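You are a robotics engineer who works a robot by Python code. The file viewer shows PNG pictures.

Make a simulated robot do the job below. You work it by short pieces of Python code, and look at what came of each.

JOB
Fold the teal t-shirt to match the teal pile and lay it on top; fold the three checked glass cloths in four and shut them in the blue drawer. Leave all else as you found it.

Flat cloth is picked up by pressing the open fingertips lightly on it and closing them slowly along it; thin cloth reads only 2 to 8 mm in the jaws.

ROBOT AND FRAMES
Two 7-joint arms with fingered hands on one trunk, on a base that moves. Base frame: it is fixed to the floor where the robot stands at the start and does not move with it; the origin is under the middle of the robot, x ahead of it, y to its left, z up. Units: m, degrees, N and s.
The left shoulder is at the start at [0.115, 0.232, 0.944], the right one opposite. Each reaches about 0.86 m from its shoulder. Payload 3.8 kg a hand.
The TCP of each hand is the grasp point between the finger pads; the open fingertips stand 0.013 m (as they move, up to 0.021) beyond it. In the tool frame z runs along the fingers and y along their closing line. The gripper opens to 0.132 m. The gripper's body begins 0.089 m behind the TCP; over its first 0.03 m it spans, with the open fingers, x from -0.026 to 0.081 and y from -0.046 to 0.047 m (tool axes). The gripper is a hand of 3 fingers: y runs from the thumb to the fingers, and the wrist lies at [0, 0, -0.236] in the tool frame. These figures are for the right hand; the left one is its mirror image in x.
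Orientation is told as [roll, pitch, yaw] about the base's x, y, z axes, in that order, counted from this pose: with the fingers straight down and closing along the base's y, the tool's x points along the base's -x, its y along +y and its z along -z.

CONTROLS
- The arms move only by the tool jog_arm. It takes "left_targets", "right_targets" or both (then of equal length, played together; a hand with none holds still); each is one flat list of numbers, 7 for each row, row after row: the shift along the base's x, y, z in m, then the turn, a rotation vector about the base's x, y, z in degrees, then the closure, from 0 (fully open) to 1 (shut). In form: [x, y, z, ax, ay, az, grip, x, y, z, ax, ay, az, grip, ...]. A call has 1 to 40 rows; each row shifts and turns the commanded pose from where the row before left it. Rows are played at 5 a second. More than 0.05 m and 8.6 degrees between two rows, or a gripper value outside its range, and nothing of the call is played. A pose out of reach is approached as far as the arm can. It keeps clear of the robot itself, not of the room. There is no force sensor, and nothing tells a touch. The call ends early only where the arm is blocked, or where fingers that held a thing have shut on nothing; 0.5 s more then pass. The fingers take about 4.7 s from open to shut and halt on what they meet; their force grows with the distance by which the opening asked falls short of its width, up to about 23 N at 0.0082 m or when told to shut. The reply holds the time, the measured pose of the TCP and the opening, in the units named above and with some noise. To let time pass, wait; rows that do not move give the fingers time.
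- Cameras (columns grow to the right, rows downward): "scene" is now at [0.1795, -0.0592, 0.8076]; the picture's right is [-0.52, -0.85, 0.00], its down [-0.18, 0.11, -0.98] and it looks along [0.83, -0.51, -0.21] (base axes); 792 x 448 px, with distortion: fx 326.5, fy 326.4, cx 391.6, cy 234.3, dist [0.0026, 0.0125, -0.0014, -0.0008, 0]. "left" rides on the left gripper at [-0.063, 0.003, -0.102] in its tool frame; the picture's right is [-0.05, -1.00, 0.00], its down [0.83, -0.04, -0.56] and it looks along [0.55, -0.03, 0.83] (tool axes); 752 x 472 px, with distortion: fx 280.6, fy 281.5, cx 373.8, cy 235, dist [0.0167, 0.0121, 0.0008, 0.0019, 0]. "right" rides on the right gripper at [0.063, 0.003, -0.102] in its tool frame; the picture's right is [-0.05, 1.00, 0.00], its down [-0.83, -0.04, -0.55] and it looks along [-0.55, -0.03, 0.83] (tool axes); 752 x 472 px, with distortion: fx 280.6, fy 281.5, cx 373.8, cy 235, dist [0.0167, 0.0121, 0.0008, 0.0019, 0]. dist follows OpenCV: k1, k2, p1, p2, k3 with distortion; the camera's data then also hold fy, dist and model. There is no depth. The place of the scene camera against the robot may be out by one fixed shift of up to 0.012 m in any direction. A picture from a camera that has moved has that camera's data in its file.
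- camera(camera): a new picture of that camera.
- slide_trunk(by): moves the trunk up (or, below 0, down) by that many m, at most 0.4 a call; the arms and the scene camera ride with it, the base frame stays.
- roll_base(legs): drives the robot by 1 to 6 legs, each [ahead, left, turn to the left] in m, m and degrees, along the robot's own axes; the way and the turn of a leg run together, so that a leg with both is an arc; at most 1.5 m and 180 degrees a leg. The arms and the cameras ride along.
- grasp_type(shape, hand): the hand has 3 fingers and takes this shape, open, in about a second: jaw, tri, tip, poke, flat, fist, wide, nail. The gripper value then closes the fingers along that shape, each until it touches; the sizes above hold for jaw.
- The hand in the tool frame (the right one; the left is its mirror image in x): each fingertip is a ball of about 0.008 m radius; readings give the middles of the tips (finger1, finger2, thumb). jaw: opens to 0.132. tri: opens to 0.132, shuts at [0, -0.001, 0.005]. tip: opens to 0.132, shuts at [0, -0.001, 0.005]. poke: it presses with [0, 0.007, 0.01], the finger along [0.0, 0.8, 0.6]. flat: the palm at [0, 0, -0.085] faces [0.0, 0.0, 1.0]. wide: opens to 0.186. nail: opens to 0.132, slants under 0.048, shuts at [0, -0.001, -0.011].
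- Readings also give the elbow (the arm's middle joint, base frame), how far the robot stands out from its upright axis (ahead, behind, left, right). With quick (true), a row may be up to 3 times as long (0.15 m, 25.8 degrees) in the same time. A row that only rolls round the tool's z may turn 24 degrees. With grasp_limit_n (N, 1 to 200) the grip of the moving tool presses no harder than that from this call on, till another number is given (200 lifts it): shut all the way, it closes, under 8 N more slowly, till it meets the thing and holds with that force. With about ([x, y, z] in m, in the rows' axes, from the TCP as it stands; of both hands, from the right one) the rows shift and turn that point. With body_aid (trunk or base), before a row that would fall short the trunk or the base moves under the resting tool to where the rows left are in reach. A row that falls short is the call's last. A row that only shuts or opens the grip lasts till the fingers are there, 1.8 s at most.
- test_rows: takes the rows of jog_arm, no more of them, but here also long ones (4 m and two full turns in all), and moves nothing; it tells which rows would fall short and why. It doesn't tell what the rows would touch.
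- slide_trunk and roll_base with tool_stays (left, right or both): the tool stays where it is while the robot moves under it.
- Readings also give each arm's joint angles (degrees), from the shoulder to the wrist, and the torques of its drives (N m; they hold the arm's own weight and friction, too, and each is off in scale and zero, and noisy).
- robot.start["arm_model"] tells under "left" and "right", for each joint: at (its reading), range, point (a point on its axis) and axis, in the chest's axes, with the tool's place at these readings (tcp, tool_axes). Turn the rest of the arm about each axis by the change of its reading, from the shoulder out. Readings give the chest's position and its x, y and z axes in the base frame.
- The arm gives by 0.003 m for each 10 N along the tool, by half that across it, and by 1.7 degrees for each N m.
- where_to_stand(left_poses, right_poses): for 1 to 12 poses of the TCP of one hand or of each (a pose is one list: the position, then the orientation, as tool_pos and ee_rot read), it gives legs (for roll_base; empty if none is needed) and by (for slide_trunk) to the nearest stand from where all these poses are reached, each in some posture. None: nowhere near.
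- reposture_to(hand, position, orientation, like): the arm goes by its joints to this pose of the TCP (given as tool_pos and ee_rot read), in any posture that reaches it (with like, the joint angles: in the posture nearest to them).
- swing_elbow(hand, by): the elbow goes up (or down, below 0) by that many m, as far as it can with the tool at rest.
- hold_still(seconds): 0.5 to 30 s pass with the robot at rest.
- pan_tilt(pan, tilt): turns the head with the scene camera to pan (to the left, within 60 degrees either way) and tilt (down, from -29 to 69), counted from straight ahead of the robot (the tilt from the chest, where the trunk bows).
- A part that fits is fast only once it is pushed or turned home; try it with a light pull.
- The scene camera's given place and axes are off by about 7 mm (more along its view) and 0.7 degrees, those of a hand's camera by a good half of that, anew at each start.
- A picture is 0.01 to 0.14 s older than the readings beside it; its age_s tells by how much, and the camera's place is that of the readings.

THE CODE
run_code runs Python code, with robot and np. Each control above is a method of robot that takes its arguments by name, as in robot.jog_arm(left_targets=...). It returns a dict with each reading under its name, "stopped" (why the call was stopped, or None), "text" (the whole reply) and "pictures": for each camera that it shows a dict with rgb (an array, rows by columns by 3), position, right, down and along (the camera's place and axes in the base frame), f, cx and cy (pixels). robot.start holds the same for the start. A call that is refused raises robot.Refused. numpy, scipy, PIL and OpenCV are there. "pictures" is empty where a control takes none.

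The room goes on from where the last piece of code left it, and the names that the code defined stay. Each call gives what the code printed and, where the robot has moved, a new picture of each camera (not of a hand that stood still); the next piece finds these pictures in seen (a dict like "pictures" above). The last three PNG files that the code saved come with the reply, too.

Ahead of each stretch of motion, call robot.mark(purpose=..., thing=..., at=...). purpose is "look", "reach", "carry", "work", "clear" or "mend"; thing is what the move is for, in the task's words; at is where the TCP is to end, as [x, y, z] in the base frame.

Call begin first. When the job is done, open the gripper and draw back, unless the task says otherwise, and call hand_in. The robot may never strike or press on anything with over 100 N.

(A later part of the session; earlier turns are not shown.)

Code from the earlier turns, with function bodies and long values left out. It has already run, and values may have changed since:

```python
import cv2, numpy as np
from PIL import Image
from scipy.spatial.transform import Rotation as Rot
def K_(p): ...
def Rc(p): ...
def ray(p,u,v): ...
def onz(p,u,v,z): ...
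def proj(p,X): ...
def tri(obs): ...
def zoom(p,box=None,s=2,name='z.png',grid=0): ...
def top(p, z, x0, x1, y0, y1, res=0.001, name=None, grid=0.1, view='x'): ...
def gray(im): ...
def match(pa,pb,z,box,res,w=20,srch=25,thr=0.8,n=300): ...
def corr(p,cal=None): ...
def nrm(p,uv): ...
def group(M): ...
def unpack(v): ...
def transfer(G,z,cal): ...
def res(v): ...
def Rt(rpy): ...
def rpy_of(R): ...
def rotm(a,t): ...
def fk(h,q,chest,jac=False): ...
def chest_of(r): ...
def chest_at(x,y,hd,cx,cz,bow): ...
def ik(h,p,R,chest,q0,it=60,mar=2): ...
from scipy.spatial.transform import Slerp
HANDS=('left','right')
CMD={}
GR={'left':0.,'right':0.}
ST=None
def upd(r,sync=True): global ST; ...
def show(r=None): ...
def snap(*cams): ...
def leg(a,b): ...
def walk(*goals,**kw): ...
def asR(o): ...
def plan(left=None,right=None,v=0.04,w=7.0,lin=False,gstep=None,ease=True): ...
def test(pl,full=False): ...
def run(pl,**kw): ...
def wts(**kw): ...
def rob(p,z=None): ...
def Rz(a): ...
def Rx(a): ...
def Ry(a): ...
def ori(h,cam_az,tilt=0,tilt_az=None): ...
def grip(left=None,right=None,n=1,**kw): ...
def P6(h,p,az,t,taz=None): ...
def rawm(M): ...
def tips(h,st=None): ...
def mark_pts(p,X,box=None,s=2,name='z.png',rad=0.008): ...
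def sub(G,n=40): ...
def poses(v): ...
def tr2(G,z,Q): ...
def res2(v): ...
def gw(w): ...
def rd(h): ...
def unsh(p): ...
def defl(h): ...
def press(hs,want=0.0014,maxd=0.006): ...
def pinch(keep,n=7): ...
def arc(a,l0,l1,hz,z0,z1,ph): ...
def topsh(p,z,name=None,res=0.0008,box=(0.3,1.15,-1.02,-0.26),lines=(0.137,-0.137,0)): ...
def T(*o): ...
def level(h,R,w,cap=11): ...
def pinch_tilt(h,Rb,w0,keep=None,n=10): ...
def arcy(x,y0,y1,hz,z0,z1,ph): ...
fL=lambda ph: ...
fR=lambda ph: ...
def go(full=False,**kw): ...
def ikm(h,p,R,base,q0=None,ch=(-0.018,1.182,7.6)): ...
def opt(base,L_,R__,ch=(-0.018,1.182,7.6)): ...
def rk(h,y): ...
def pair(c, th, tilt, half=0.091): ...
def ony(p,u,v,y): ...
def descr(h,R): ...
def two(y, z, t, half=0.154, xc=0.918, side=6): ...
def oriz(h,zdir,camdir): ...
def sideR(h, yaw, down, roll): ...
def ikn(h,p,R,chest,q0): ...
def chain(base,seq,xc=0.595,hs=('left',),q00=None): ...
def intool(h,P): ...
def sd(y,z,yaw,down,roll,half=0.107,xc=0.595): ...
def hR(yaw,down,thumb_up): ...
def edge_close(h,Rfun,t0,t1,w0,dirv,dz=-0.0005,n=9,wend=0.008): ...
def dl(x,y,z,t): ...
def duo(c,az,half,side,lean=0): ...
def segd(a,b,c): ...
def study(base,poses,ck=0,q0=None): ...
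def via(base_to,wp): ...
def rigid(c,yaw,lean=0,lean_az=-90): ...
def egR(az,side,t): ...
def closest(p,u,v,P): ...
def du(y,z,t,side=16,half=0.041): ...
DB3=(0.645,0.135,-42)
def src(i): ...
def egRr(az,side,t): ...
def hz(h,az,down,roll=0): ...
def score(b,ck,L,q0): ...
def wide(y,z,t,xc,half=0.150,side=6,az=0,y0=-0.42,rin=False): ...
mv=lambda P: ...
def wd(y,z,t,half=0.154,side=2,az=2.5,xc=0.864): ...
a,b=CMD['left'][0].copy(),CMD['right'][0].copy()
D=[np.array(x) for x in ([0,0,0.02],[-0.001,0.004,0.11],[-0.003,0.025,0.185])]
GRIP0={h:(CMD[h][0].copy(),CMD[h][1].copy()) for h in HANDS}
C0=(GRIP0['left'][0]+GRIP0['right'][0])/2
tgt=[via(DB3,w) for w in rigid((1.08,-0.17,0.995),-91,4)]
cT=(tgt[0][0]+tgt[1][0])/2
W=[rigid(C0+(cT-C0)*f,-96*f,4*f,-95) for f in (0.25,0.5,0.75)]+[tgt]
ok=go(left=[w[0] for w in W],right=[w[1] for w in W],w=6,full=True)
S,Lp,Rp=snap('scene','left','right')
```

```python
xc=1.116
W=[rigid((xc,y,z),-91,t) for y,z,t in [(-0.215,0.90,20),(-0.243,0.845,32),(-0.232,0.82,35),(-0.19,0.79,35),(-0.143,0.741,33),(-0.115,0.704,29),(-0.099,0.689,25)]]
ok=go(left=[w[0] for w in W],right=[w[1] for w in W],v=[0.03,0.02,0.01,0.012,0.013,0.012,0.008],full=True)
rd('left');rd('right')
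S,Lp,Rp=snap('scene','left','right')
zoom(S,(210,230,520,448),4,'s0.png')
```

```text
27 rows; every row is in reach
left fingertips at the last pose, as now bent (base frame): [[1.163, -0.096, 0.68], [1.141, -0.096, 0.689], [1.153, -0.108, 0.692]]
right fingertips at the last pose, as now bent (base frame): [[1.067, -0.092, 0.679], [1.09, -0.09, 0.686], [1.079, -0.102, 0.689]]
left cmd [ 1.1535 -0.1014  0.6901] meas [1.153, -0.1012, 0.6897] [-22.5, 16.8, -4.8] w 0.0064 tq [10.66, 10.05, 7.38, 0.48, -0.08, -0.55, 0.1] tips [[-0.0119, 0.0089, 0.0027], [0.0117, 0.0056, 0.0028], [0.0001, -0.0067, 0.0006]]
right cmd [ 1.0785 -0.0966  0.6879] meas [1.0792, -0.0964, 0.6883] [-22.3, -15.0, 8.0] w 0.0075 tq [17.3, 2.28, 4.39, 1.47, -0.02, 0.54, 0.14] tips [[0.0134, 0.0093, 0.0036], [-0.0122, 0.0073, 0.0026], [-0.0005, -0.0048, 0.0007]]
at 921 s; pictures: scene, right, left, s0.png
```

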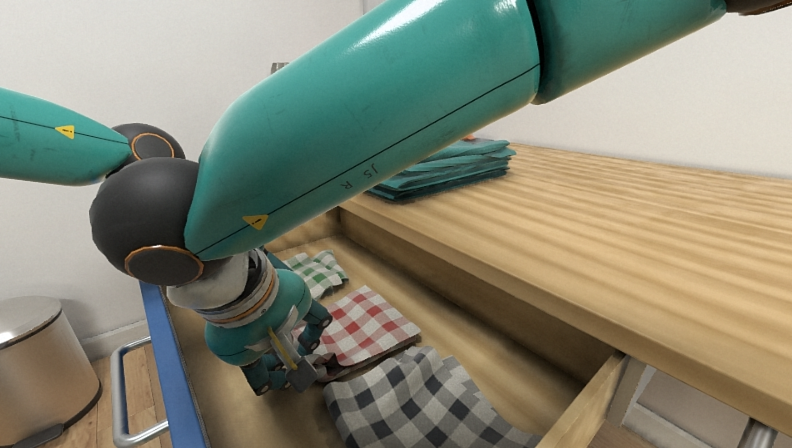

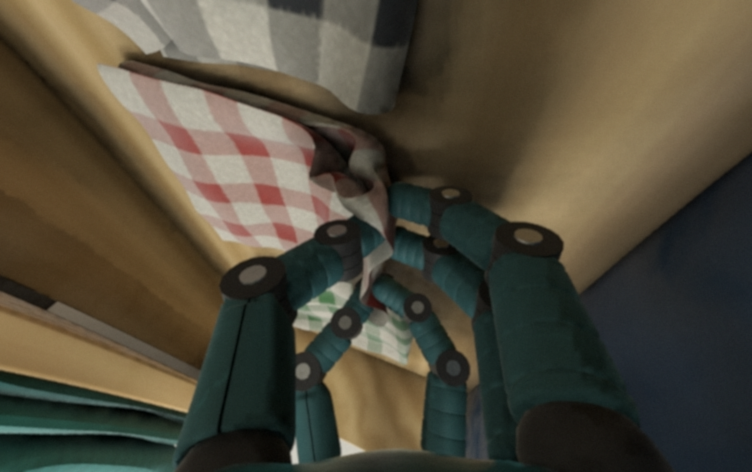

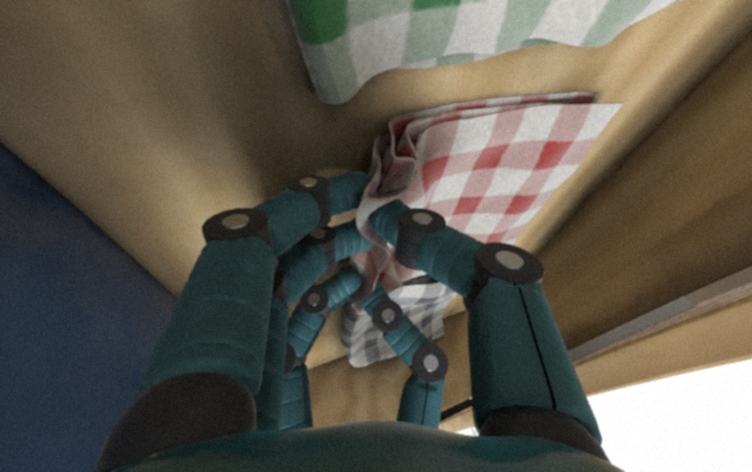

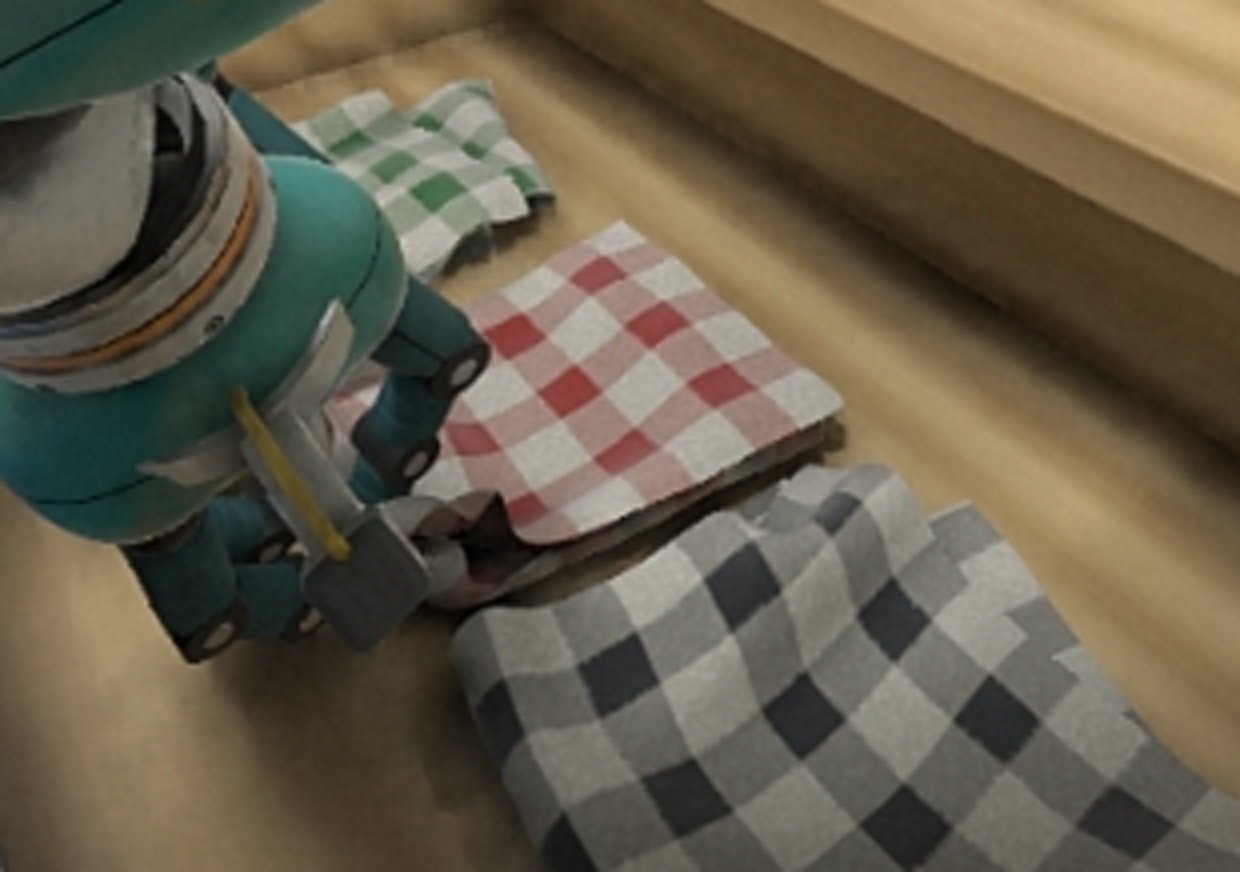

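```python
W=[rigid((xc,-0.083,0.686),-91,16)]
ok=go(left=[w[0] for w in W],right=[w[1] for w in W],v=0.007,w=4)
robot.mark(purpose='clear',thing='red checked glass cloth',at=[1.17,-0.11,0.84])
g=gw(0.028)
W=[rigid((xc,y,z),-91,t) for y,z,t in [(-0.087,0.690,15),(-0.072,0.70,7),(-0.075,0.755,4)]]
Lw,Rw=duo((xc,-0.11,0.845),0,0.065,14)
if ok: ok=go(left=[w[0]+(g,) for w in W]+[Lw+(g,)],right=[w[1]+(g,) for w in W]+[Rw+(g,)],v=[0.005,0.009,0.02,0.035],gstep=0.05,full=True)
S,Lp,Rp=snap('scene','left','right')
a=top(Lp,0.672,0.98,1.30,-0.33,-0.03,0.0005,None,0.05,'y');b=top(Rp,0.672,0.98,1.30,-0.33,-0.03,0.0005,None,0.05,'y')
Image.fromarray(np.hstack([a,b])).save('t.png')
zoom(S,(210,230,520,448),4,'s0.png')
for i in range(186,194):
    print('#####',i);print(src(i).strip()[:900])
```

```text
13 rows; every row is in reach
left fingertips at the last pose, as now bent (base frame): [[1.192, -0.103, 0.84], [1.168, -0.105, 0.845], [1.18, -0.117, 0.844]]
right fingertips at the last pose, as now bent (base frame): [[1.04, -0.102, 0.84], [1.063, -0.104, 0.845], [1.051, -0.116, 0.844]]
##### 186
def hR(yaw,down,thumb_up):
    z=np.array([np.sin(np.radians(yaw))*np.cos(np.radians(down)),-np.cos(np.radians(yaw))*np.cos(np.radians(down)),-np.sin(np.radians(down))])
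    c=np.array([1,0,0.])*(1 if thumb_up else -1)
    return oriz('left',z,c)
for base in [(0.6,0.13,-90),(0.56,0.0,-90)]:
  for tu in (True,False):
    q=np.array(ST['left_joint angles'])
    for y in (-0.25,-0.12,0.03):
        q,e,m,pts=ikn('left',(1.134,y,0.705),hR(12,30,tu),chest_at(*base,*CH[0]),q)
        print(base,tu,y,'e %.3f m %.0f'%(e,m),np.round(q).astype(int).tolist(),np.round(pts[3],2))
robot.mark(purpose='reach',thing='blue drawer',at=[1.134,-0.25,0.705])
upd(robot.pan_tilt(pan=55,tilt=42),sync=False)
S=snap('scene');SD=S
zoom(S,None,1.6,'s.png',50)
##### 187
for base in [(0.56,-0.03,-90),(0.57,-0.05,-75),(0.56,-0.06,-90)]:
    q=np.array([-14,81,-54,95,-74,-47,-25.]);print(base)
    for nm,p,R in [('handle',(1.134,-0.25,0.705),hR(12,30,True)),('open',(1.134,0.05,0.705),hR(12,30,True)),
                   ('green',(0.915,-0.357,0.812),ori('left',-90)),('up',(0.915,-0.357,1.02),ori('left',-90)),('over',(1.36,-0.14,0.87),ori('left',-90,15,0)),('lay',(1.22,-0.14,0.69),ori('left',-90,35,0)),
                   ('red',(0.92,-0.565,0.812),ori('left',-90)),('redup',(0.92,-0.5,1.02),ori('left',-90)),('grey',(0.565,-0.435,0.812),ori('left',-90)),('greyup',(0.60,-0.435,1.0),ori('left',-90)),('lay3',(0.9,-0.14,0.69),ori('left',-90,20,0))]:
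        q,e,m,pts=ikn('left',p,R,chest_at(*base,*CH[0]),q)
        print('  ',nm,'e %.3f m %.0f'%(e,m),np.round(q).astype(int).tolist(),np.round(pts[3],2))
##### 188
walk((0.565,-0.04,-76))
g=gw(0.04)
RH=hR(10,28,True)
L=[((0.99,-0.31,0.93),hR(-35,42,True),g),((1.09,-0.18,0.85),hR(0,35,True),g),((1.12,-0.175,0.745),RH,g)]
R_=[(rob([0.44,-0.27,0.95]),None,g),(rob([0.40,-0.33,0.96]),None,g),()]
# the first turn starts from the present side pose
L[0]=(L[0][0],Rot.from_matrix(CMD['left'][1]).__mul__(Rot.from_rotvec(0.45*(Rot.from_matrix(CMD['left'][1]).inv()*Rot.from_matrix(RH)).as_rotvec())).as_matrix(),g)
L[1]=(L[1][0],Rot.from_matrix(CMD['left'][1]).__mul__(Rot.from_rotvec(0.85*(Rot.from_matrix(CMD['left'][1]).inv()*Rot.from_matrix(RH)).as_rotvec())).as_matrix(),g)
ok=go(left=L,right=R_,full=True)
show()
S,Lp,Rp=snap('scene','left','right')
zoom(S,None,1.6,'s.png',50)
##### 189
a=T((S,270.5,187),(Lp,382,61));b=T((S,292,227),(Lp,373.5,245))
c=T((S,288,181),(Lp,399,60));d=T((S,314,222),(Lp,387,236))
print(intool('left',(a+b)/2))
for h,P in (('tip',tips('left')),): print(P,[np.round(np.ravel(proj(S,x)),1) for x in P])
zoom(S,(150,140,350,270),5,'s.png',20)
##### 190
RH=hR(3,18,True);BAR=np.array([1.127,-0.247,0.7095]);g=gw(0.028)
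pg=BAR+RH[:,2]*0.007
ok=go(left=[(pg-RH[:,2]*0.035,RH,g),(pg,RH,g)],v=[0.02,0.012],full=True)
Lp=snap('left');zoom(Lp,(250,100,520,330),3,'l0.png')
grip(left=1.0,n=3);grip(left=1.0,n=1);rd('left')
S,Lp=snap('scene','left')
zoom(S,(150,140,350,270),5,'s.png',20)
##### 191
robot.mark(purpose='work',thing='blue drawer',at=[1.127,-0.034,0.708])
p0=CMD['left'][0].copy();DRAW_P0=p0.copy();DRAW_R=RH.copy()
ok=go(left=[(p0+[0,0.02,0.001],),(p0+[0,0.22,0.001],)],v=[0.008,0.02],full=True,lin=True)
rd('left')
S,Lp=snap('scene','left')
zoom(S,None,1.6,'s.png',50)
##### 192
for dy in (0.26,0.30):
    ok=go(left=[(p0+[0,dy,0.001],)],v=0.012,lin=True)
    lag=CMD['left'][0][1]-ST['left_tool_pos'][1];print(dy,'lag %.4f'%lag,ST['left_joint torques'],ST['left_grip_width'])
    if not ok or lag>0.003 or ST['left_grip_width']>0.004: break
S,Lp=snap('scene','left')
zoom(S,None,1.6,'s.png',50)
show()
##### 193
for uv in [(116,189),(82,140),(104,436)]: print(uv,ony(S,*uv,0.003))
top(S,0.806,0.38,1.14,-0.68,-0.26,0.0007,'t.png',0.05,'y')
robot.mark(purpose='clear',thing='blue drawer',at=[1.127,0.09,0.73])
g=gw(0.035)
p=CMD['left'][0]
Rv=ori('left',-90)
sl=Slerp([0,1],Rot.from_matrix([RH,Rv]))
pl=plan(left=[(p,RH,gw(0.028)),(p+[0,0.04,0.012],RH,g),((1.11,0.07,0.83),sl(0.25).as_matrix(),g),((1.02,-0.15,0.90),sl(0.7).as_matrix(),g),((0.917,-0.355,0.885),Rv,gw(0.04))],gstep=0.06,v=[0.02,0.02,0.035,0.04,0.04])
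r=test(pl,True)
at 926 s; pictures: scene, right, left, t.png, s0.png
```

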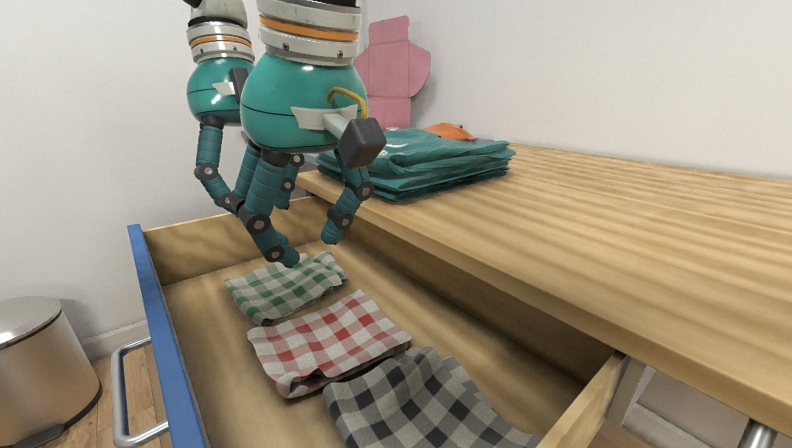

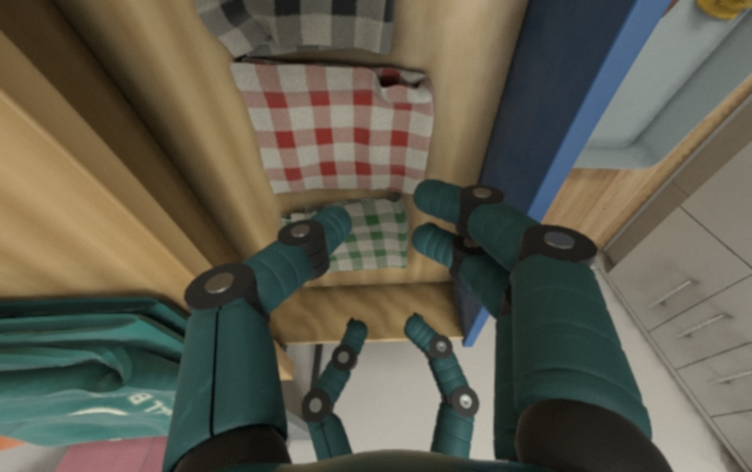

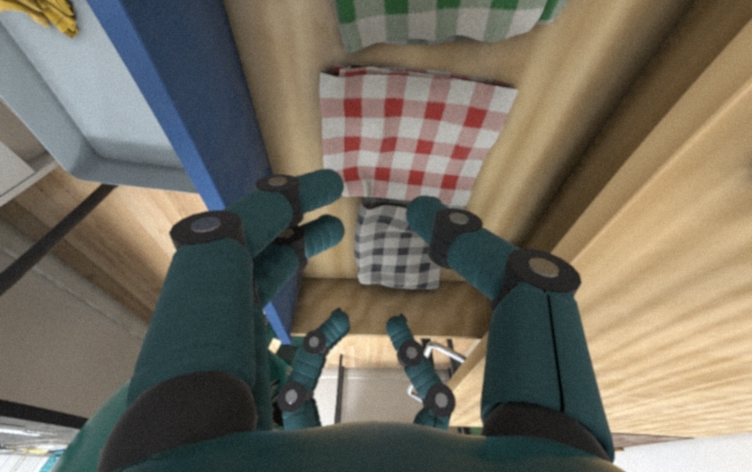

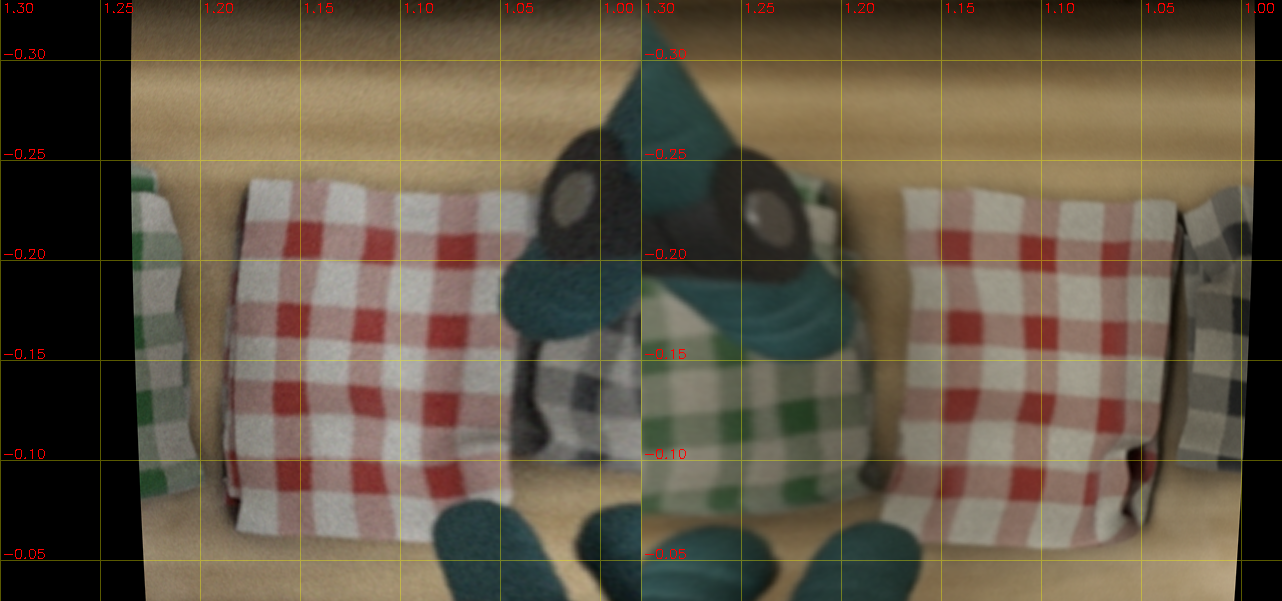

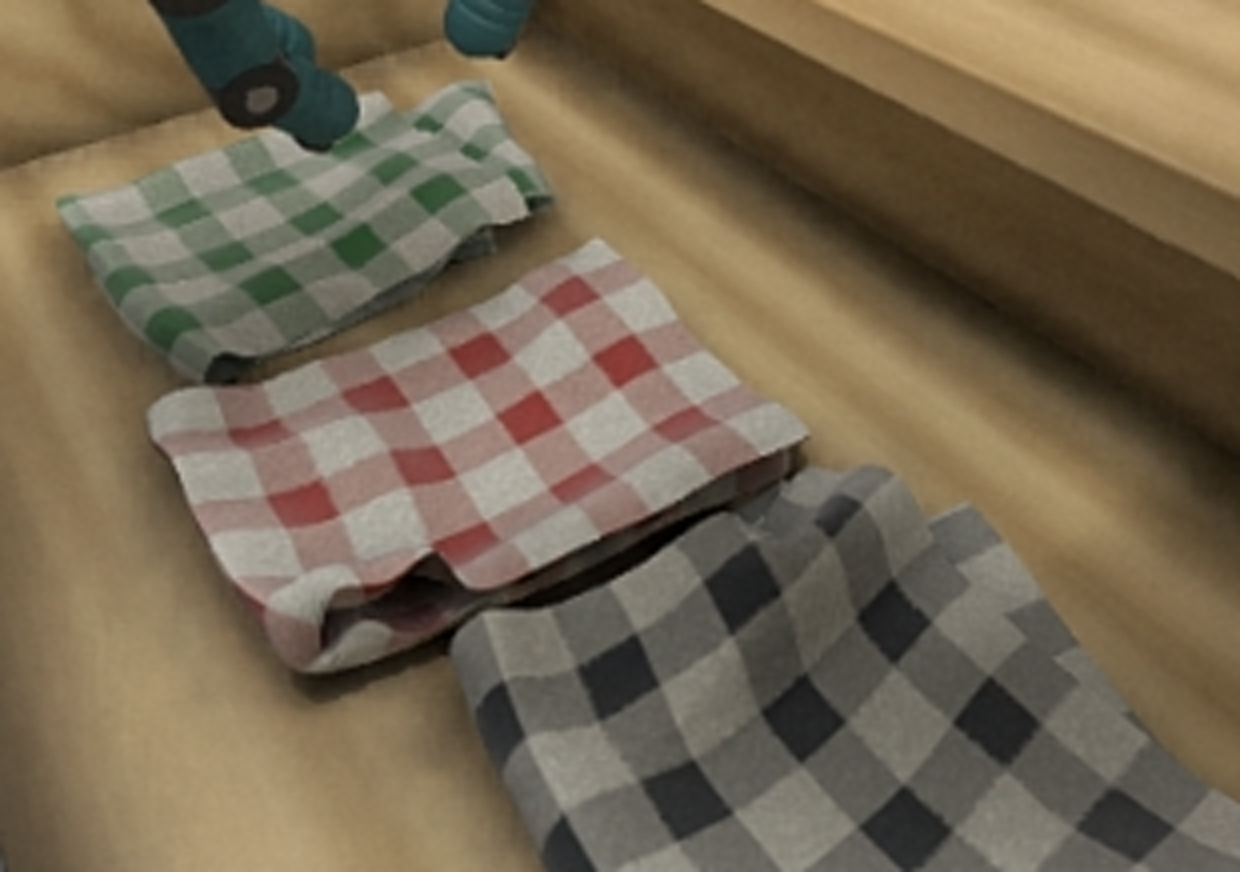

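```python
zoom(S,(90,310,200,448),7,'s0.png',10)
print('bar ends on z=0.7095',onz(S,117,352,0.7095),onz(S,123,438,0.7095))
print('panel top',onz(S,128,226,0.775),onz(S,141,225,0.775),onz(S,180,447,0.775),onz(S,208,447,0.775))
print('table edge top',onz(S,297,174,0.801),onz(S,790,392,0.801))
ch=chest_of(ST)
for dn,yw in ((28,0),(28,10),(35,10),(20,15)):
    q=np.array(ST['left_joint angles']);print(dn,yw)
    for p in [(1.13,0.09,0.74),(1.127,0.045,0.708),(1.127,-0.1,0.708),(1.127,-0.255,0.708),(1.12,-0.18,0.76)]:
        q,e,m,pts=ikn('left',p,hR(yw,dn,True),ch,q);print('  ',p,'e %.3f m %.0f'%(e,m),np.round(q).astype(int).tolist(),np.round(pts[3],2))
```

```text
bar ends on z=0.7095 [1.1901 0.0575 0.7095] [1.0695 0.0565 0.7095]
panel top [1.4029 0.0205 0.775 ] [1.3959 0.0052 0.775 ] [0.9738 0.0163 0.775 ] [0.9632 0.0035 0.775 ]
table edge top [ 1.4488 -0.2732  0.801 ] [ 0.757  -0.2874  0.801 ]
28 0
   (1.13, 0.09, 0.74) e 0.000 m 29 [26, 94, -61, 115, -125, -23, 3] [1.1  0.47 1.09]
   (1.127, 0.045, 0.708) e 0.000 m 33 [30, 83, -60, 111, -124, -16, 0] [1.1  0.46 1.04]
   (1.127, -0.1, 0.708) e 0.000 m 35 [40, 62, -51, 103, -129, 7, 2] [1.1  0.38 0.94]
   (1.127, -0.255, 0.708) e 0.000 m 37 [58, 42, -56, 82, -127, 14, 1] [1.1  0.24 0.91]
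   (1.12, -0.18, 0.76) e 0.000 m 31 [48, 53, -46, 103, -133, 22, 8] [1.11 0.32 0.92]
28 10
   (1.13, 0.09, 0.74) e 0.000 m 24 [-4, 80, -23, 120, -110, -7, -21] [1.04 0.52 1.04]
   (1.127, 0.045, 0.708) e 0.000 m 29 [3, 64, -21, 115, -113, 6, -27] [1.01 0.51 0.95]
   (1.127, -0.1, 0.708) e 0.000 m 30 [20, 36, -17, 108, -134, 31, -21] [0.98 0.38 0.83]
   (1.127, -0.255, 0.708) e 0.000 m 19 [39, 13, -14, 86, -145, 39, -28] [0.96 0.22 0.81]
   (1.12, -0.18, 0.76) e 0.000 m 20 [29, 17, -8, 107, -144, 50, -25] [0.95 0.28 0.8 ]
35 10
   (1.13, 0.09, 0.74) e 0.000 m 19 [22, 95, -55, 125, -70, -17, -51] [1.1  0.48 1.1 ]
   (1.127, 0.045, 0.708) e 0.000 m 24 [28, 84, -56, 120, -43, -14, -81] [1.1  0.46 1.04]
   (1.127, -0.1, 0.708) e 0.000 m 32 [62, 68, -80, 112, -14, -25, -99] [1.15 0.34 1.01]
   (1.127, -0.255, 0.708) e 0.000 m 55 [80, 47, -88, 89, 2, -25, -103] [1.15 0.19 0.99]
   (1.12, -0.18, 0.76) e 0.000 m 34 [69, 61, -73, 110, 12, -32, -121] [1.16 0.28 1.  ]
20 15
   (1.13, 0.09, 0.74) e 0.000 m 25 [28, 90, -71, 119, -91, -40, -35] [1.1  0.47 1.07]
   (1.127, 0.045, 0.708) e 0.000 m 30 [32, 80, -70, 114, -85, -35, -43] [1.1  0.45 1.02]
   (1.127, -0.1, 0.708) e 0.000 m 37 [48, 63, -72, 107, -54, -30, -70] [1.12 0.36 0.95]
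   (1.127, -0.255, 0.708) e 0.000 m 57 [65, 43, -75, 87, -36, -28, -81] [1.12 0.22 0.93]
   (1.12, -0.18, 0.76) e 0.000 m 36 [60, 58, -73, 108, -30, -34, -88] [1.14 0.3  0.96]
at 926 s; pictures: s0.png
```

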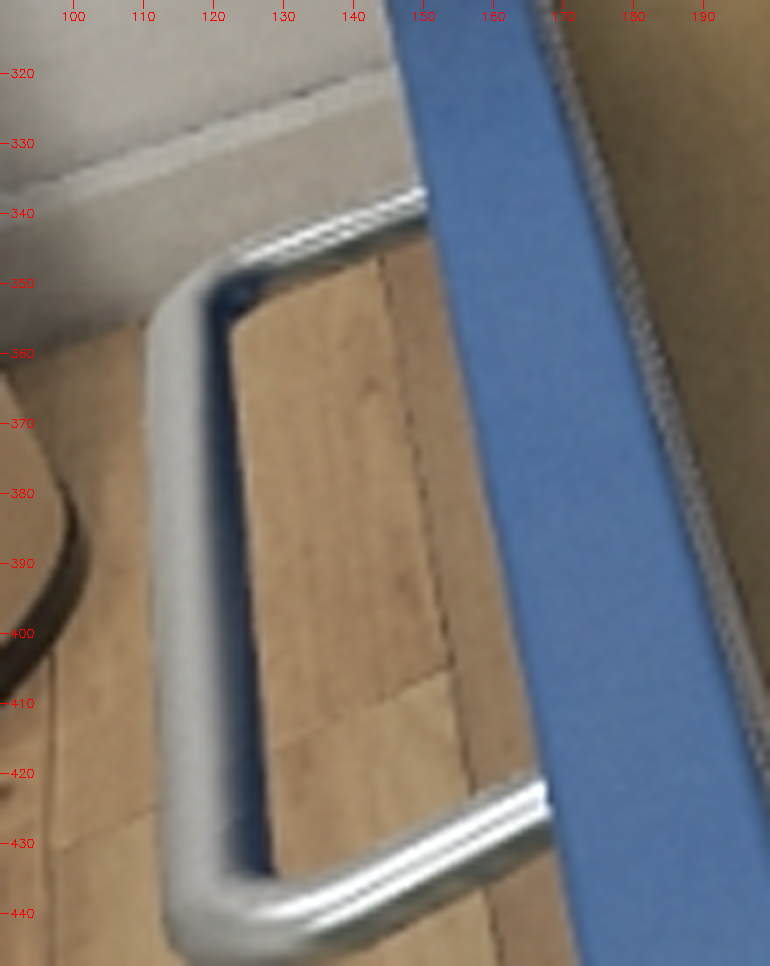

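```python
robot.mark(purpose='reach',thing='blue drawer handle',at=[1.13,0.05,0.707])
RH=hR(0,27,True);BAR=np.array([1.131,0.055,0.7095]);g=gw(0.032)
SL=Slerp([0,1],Rot.from_matrix([CMD['left'][1],RH]))
ok=go(left=[((1.16,0.02,0.845),SL(0.4).as_matrix(),g),((1.138,0.105,0.785),SL(0.85).as_matrix(),g),(BAR-RH[:,2]*0.045,RH,g)],
      right=[((0.98,-0.17,0.89),ori('right',205,14,10)),((0.91,-0.23,0.91),ori('right',235,16,-10)),((0.88,-0.26,0.915),ori('right',250,18,-25))],v=[0.04,0.035,0.02],full=True)
if ok: upd(robot.pan_tilt(pan=28,tilt=26),sync=False)
S,Lp,Rp=snap('scene','left','right');show()
zoom(Lp,(230,0,530,330),3,'l0.png',20);zoom(S,(200,130,480,400),4,'s0.png',20)
```

```text
12 rows; every row is in reach
left fingertips at the last pose, as now bent (base frame): [[1.143, 0.098, 0.708], [1.119, 0.099, 0.708], [1.131, 0.08, 0.749]]
right fingertips at the last pose, as now bent (base frame): [[0.857, -0.266, 0.904], [0.866, -0.243, 0.904], [0.902, -0.269, 0.919]]
left [1.1308, 0.0937, 0.7306] [-62.9, 0.0, -0.2] w 0.0309 q [-6.7, 47.3, 7.0, 111.6, -75.7, 40.9, -71.1] elb [0.9331, 0.518, 0.9051]
right [0.88, -0.2613, 0.9154] [-18.1, 1.4, 69.9] w 0.0283 q [115.3, 71.9, -85.9, 132.3, -99.6, 71.5, 67.0] elb [0.5781, -0.4061, 1.1981]
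t 931.2 base [0.6374, 0.1314, -41.9] out [0.5, 0.28, 0.55, 0.51] chest [0.6626, 0.1118, 1.1115] bow 22.5 trunk [-0.41, 0.071]
at 931 s; pictures: scene, right, left, l0.png, s0.png
```

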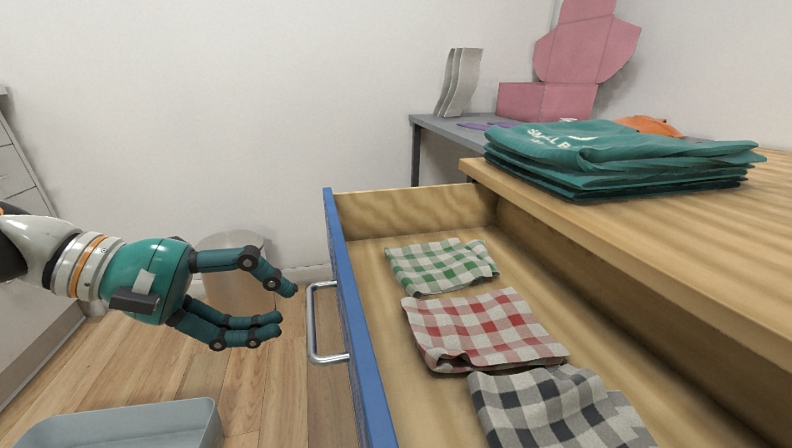

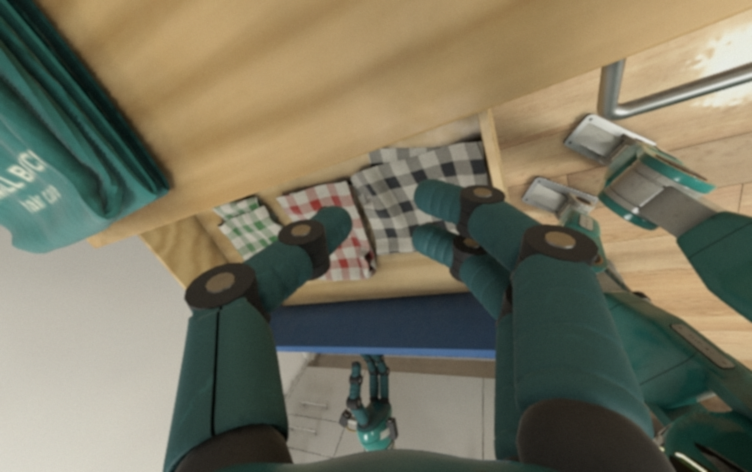

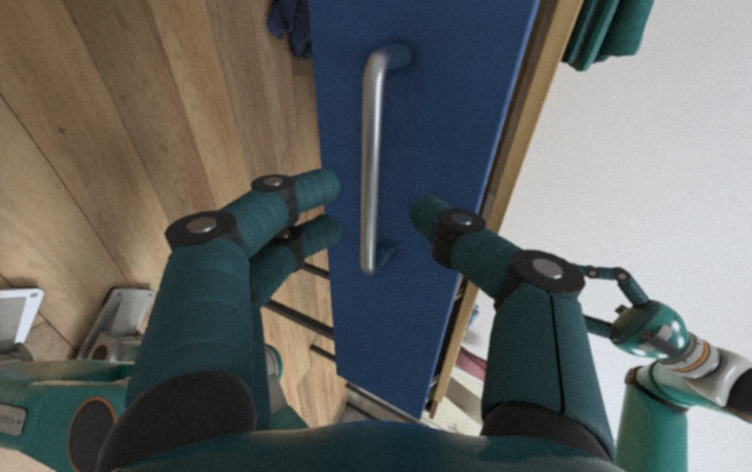

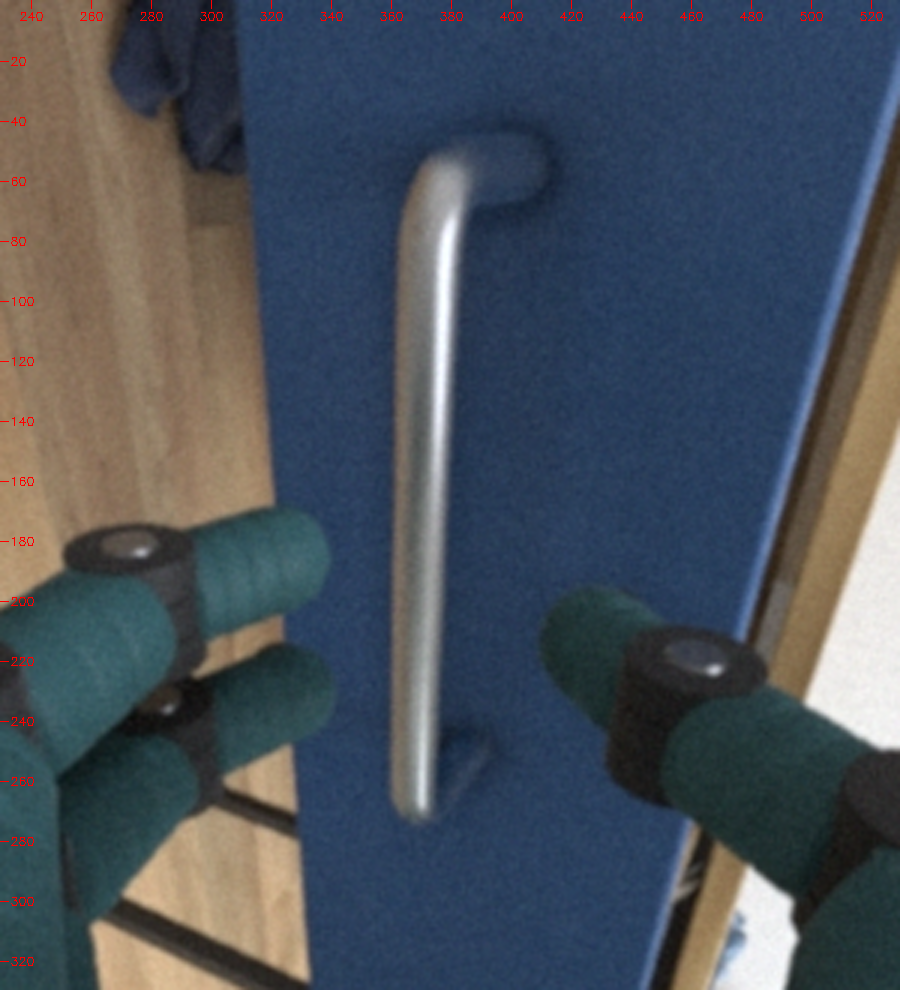

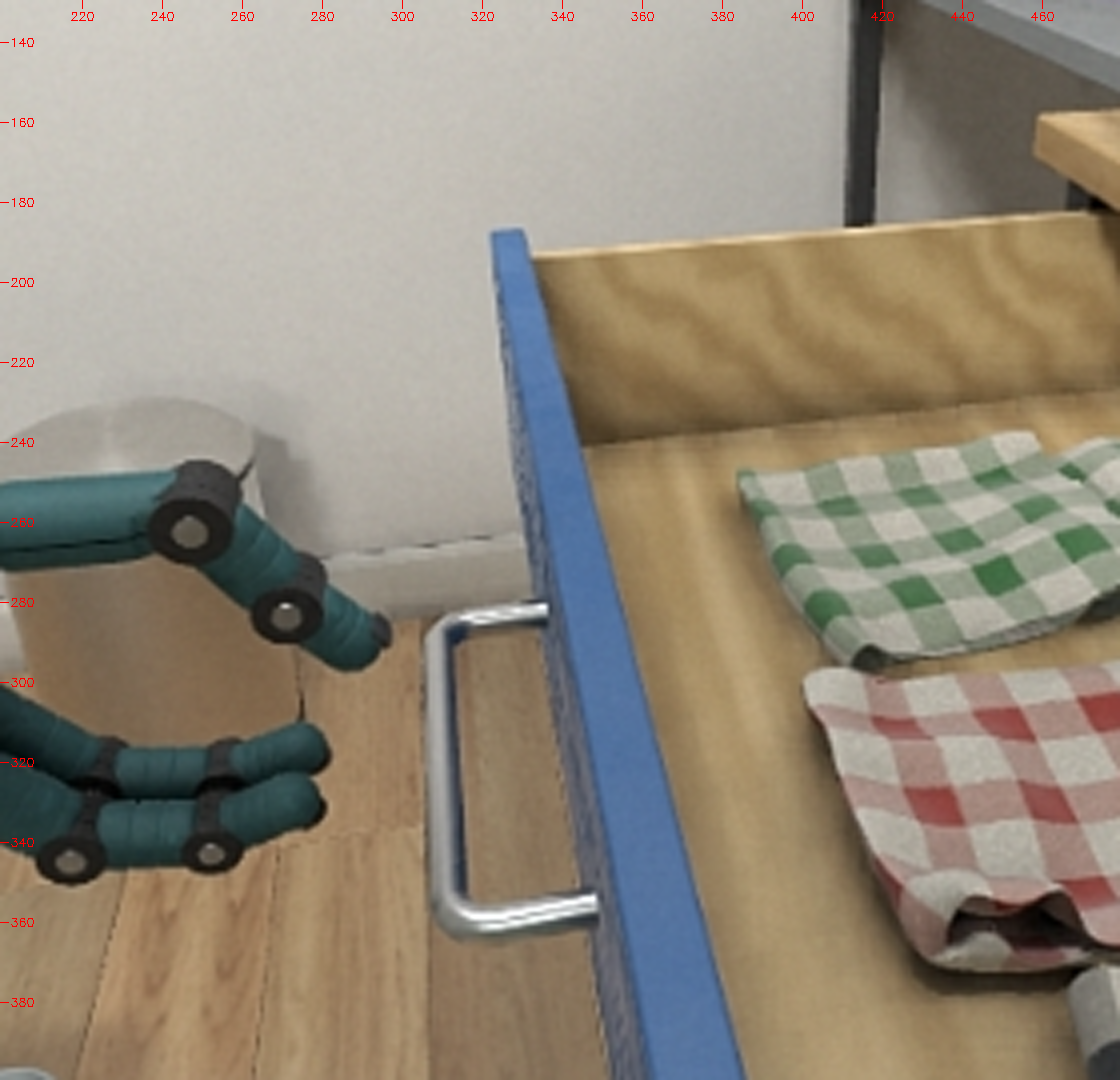

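```python
a=T((S,310.5,287),(Lp,376,62));b=T((S,313,358),(Lp,367,266));print(intool('left',(a+b)/2))
BAR=(a+b)/2
ok=go(left=[(BAR-RH[:,2]*0.015,RH,gw(0.028)),(BAR-RH[:,2]*0.002,RH,gw(0.022))],v=[0.018,0.008],full=True)
if ok: grip(left=1.0,n=3);grip(left=1.0,n=1);rd('left')
S,Lp=snap('scene','left')
zoom(S,(220,230,400,390),6,'s0.png',20)
```

```text
Traceback (most recent call last):
  File "code303", line 1, in <module>
    a=T((S,310.5,287),(Lp,376,62));b=T((S,313,358),(Lp,367,266));print(intool('left',(a+b)/2))
  File "code44", line 3, in T
    X,e=tri(o);print(X,'sh',unsh(X),[x.tolist() for x in e]);return X
                            ~~~~^^^
  File "code37", line 6, in unsh
    def unsh(p): d=np.array(p[:2])-c0;return np.array([d@U,d@N_])
                   ~~~~~~~~~~~~~~~^~~
ValueError: operands could not be broadcast together with shapes (2,) (3,)
at 931 s; pictures: none, as the robot has not moved
```

```python
def T(*o):
    X,e=tri(o);print(np.round(X,4),[x.tolist() for x in e]);return X
a=T((S,310.5,287),(Lp,376,62));b=T((S,313,358),(Lp,367,266));print(intool('left',(a+b)/2))
BAR=(a+b)/2
assert np.linalg.norm(BAR-[1.131,0.055,0.7095])<0.012
ok=go(left=[(BAR-RH[:,2]*0.015,RH,gw(0.028)),(BAR-RH[:,2]*0.002,RH,gw(0.022))],v=[0.018,0.008],full=True)
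if ok: grip(left=1.0,n=3);grip(left=1.0,n=1);rd('left')
S,Lp=snap('scene','left')
zoom(S,(220,230,400,390),6,'s0.png',20)
```

```text
[1.1885 0.0572 0.7111] [[0.2, -0.6], [-1.6, 1.1]]
[1.0654 0.0572 0.7105] [[0.5, -0.6], [-0.8, 0.7]]
[0.0037 0.001  0.0415]
5 rows; every row is in reach
left fingertips at the last pose, as now bent (base frame): [[1.139, 0.063, 0.688], [1.115, 0.064, 0.689], [1.127, 0.043, 0.733]]
left cmd [1.1269 0.059  0.7117] meas [1.127, 0.0572, 0.7113] [-62.9, 0.0, -0.1] w 0.0125 tq [0.14, 9.3, 5.67, 3.59, 0.52, -0.44, -0.01] tips [[-0.0114, 0.0115, 0.0034], [0.0124, 0.0117, 0.003], [0.0007, -0.01, 0.0011]]
at 935 s; pictures: scene, left, s0.png
```

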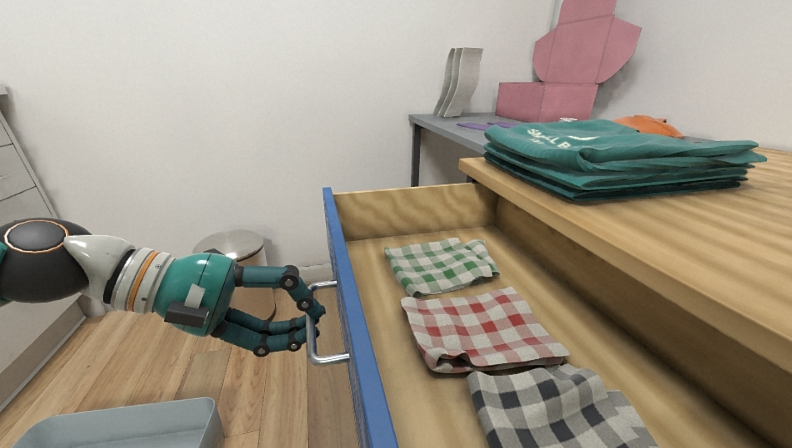

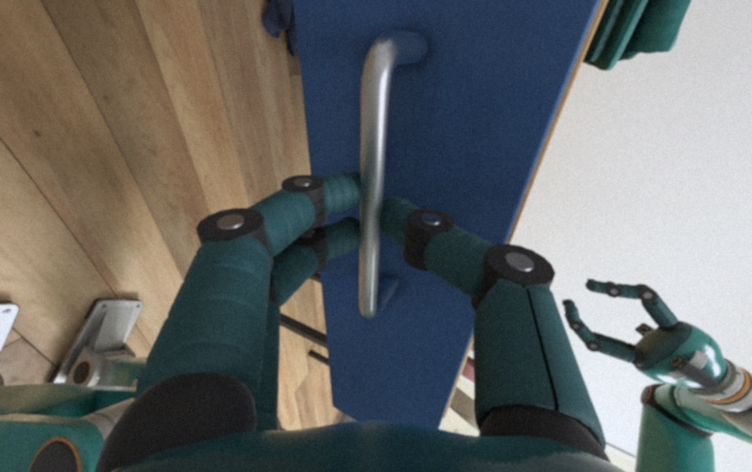

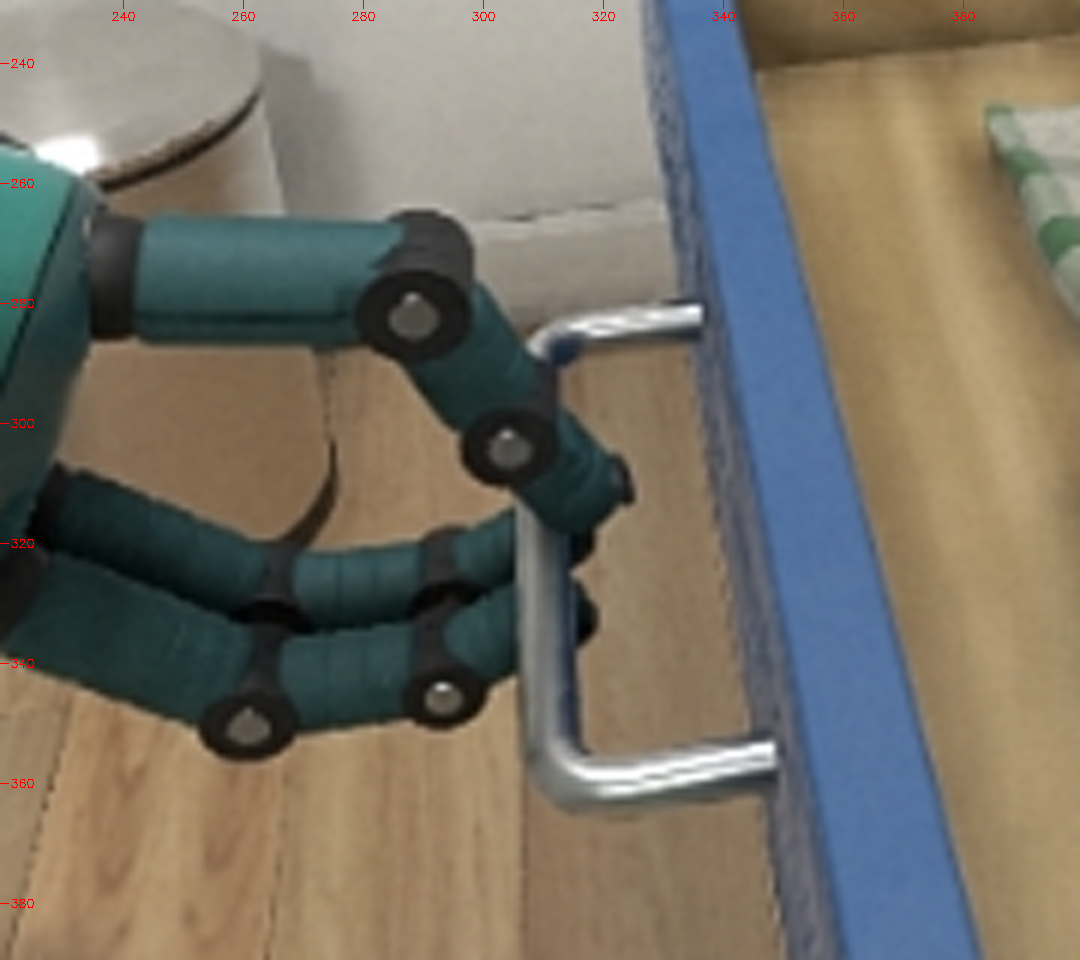

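```python
robot.mark(purpose='work',thing='blue drawer: shut it',at=[1.127,-0.245,0.711])
p0=CMD['left'][0].copy();PUSH0=p0.copy()
ok=go(left=[(p0+[0,-0.02,0],),(p0+[0,-0.26,0],),(p0+[0,-0.28,0],)],v=[0.007,0.018,0.009],full=True,lin=True)
rd('left')
if ok: upd(robot.pan_tilt(pan=0,tilt=22),sync=False)
S,Lp,Rp=snap('scene','left','right')
zoom(S,(220,130,620,380),3.5,'s0.png',20)
```

```text
20 rows; every row is in reach
left fingertips at the last pose, as now bent (base frame): [[1.139, -0.22, 0.7], [1.115, -0.219, 0.701], [1.127, -0.227, 0.721]]
STOPPED: stopped in row 5 (left hand): the held thing left the tool; the commanded pose is now the measured one
OFF ['left'] clock: 935.8
left_tool_pos: [1.1269, 0.0204, 0.7118]
left_ee_rot: [-62.8, 0.0, -0.1]
left_grip_width: 0.0035
left_shape: jaw
left_fingertips: [[-0.0115, 0.003, 0.0017], [0.0113, 0.0042, 0.0028], [0.0, -0.0002, -0.0028]]
left_joint angles: [4.5, 46.1, -4.6, 109.5, -88.0, 34.7, -60.1]
left_joint torques: [2.56, 7.85, 4.56, 4.34, 0.49, -0.7, -0.02]
left_elbow: [0.9649, 0.4751, 0.8778]
right_tool_pos: [0.8801, -0.2614, 0.9153]
right_ee_rot: [-18.1, 1.4, 69.9]
right_grip_width: 0.0283
right_shape: jaw
right_fingertips: [[0.0114, 0.0215, 0.0049], [-0.0118, 0.0223, 0.005], [0.0001, -0.0228, 0.004]]
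right_joint angles: [115.3, 71.9, -85.9, 132.3, -99.6, 71.5, 67.0]
right_joint torques: [14.19, 2.6, 4.77, -0.46, -0.32, -0.17, 0.07]
right_elbow: [0.5781, -0.4061, 1.1981]
left joints allow a turn about the tool's z of: [110.0, -360.0]
trunk travel left (down, up): [-0.41, 0.072]
robot x, y, heading: [0.6374, 0.1315, -41.9]
stands out: [0.5, 0.28, 0.55, 0.51]
chest position: [0.6627, 0.1117, 1.1115]
chest axes: [[0.6885, -0.6163, -0.3823], [0.667, 0.7451, 0.0], [0.2848, -0.255, 0.924]]
head pan, tilt: [27.9, 26.0]
stopped in row 5 (left hand): the held thing left the tool; the commanded pose is now the measured one
STOPPED: stopped in row 5 (left hand): the held thing left the tool; the commanded pose is now the measured one
left cmd [1.1269 0.0204 0.7118] meas [1.1269, 0.0204, 0.7118] [-62.8, 0.0, -0.1] w 0.0035 tq [2.56, 7.85, 4.56, 4.34, 0.49, -0.7, -0.02] tips [[-0.0115, 0.003, 0.0017], [0.0113, 0.0042, 0.0028], [0.0, -0.0002, -0.0028]]
at 936 s; pictures: scene, left, s0.png
```

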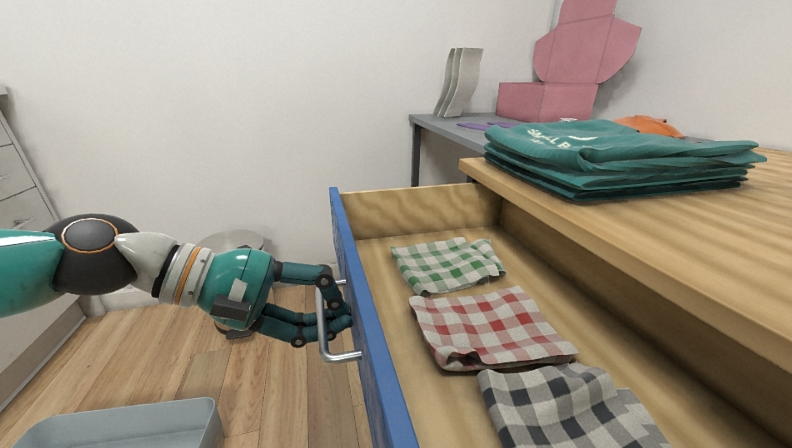

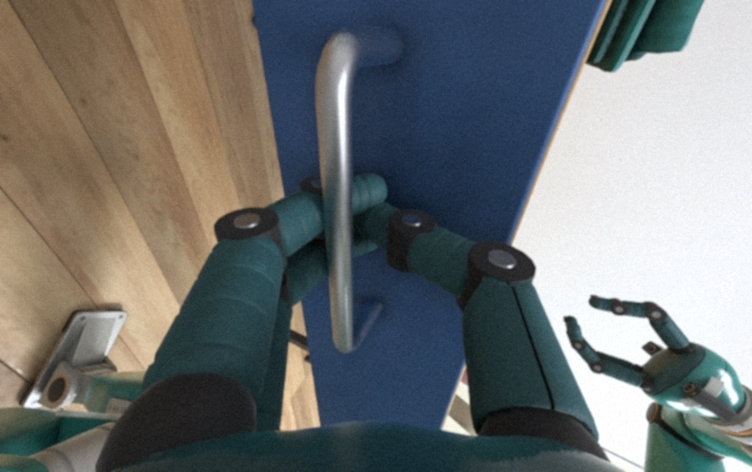

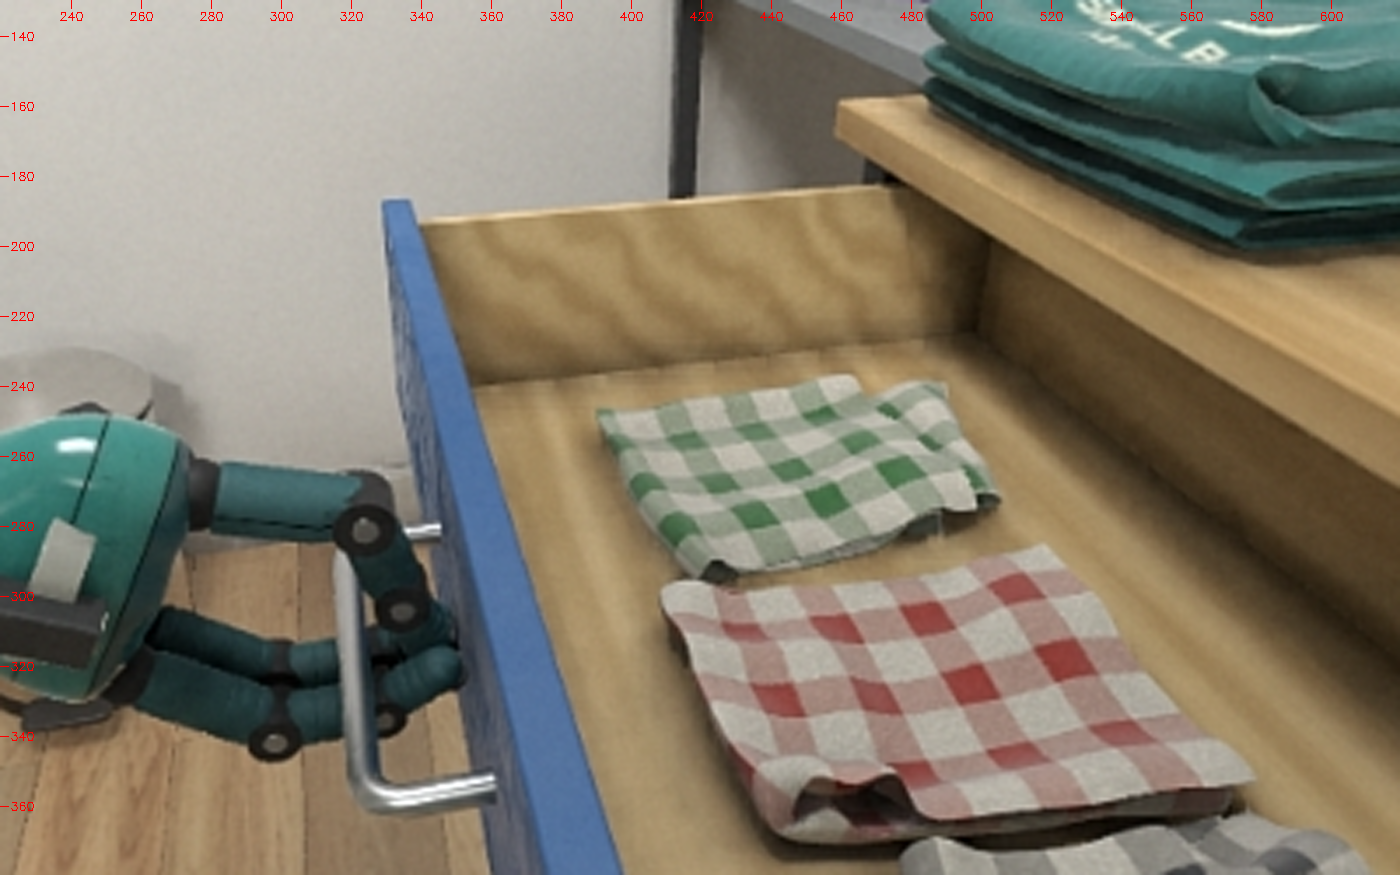

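```python
p0=CMD['left'][0].copy();GR['left']=1.0
ok=go(left=[((p0[0],0.005,p0[2]),),((p0[0],-0.228,p0[2]),),((p0[0],-0.248,p0[2]),)],v=[0.007,0.018,0.009],full=True,lin=True)
rd('left')
if ok: upd(robot.pan_tilt(pan=0,tilt=20),sync=False)
S,Lp,Rp=snap('scene','left','right')
zoom(S,(220,130,620,400),3.5,'s0.png',20)
```

```text
19 rows; every row is in reach
left fingertips at the last pose, as now bent (base frame): [[1.139, -0.248, 0.708], [1.115, -0.248, 0.707], [1.127, -0.247, 0.712]]
left cmd [ 1.1269 -0.248   0.7118] meas [1.1271, -0.2476, 0.7104] [-62.7, 0.0, -0.1] w 0.0 tq [10.51, 1.22, 4.4, 4.87, 0.4, -1.31, 0.07] tips [[-0.0116, 0.0029, 0.0042], [0.0123, 0.0045, 0.0034], [-0.0001, 0.0012, -0.0017]]
at 942 s; pictures: scene, left, s0.png
```

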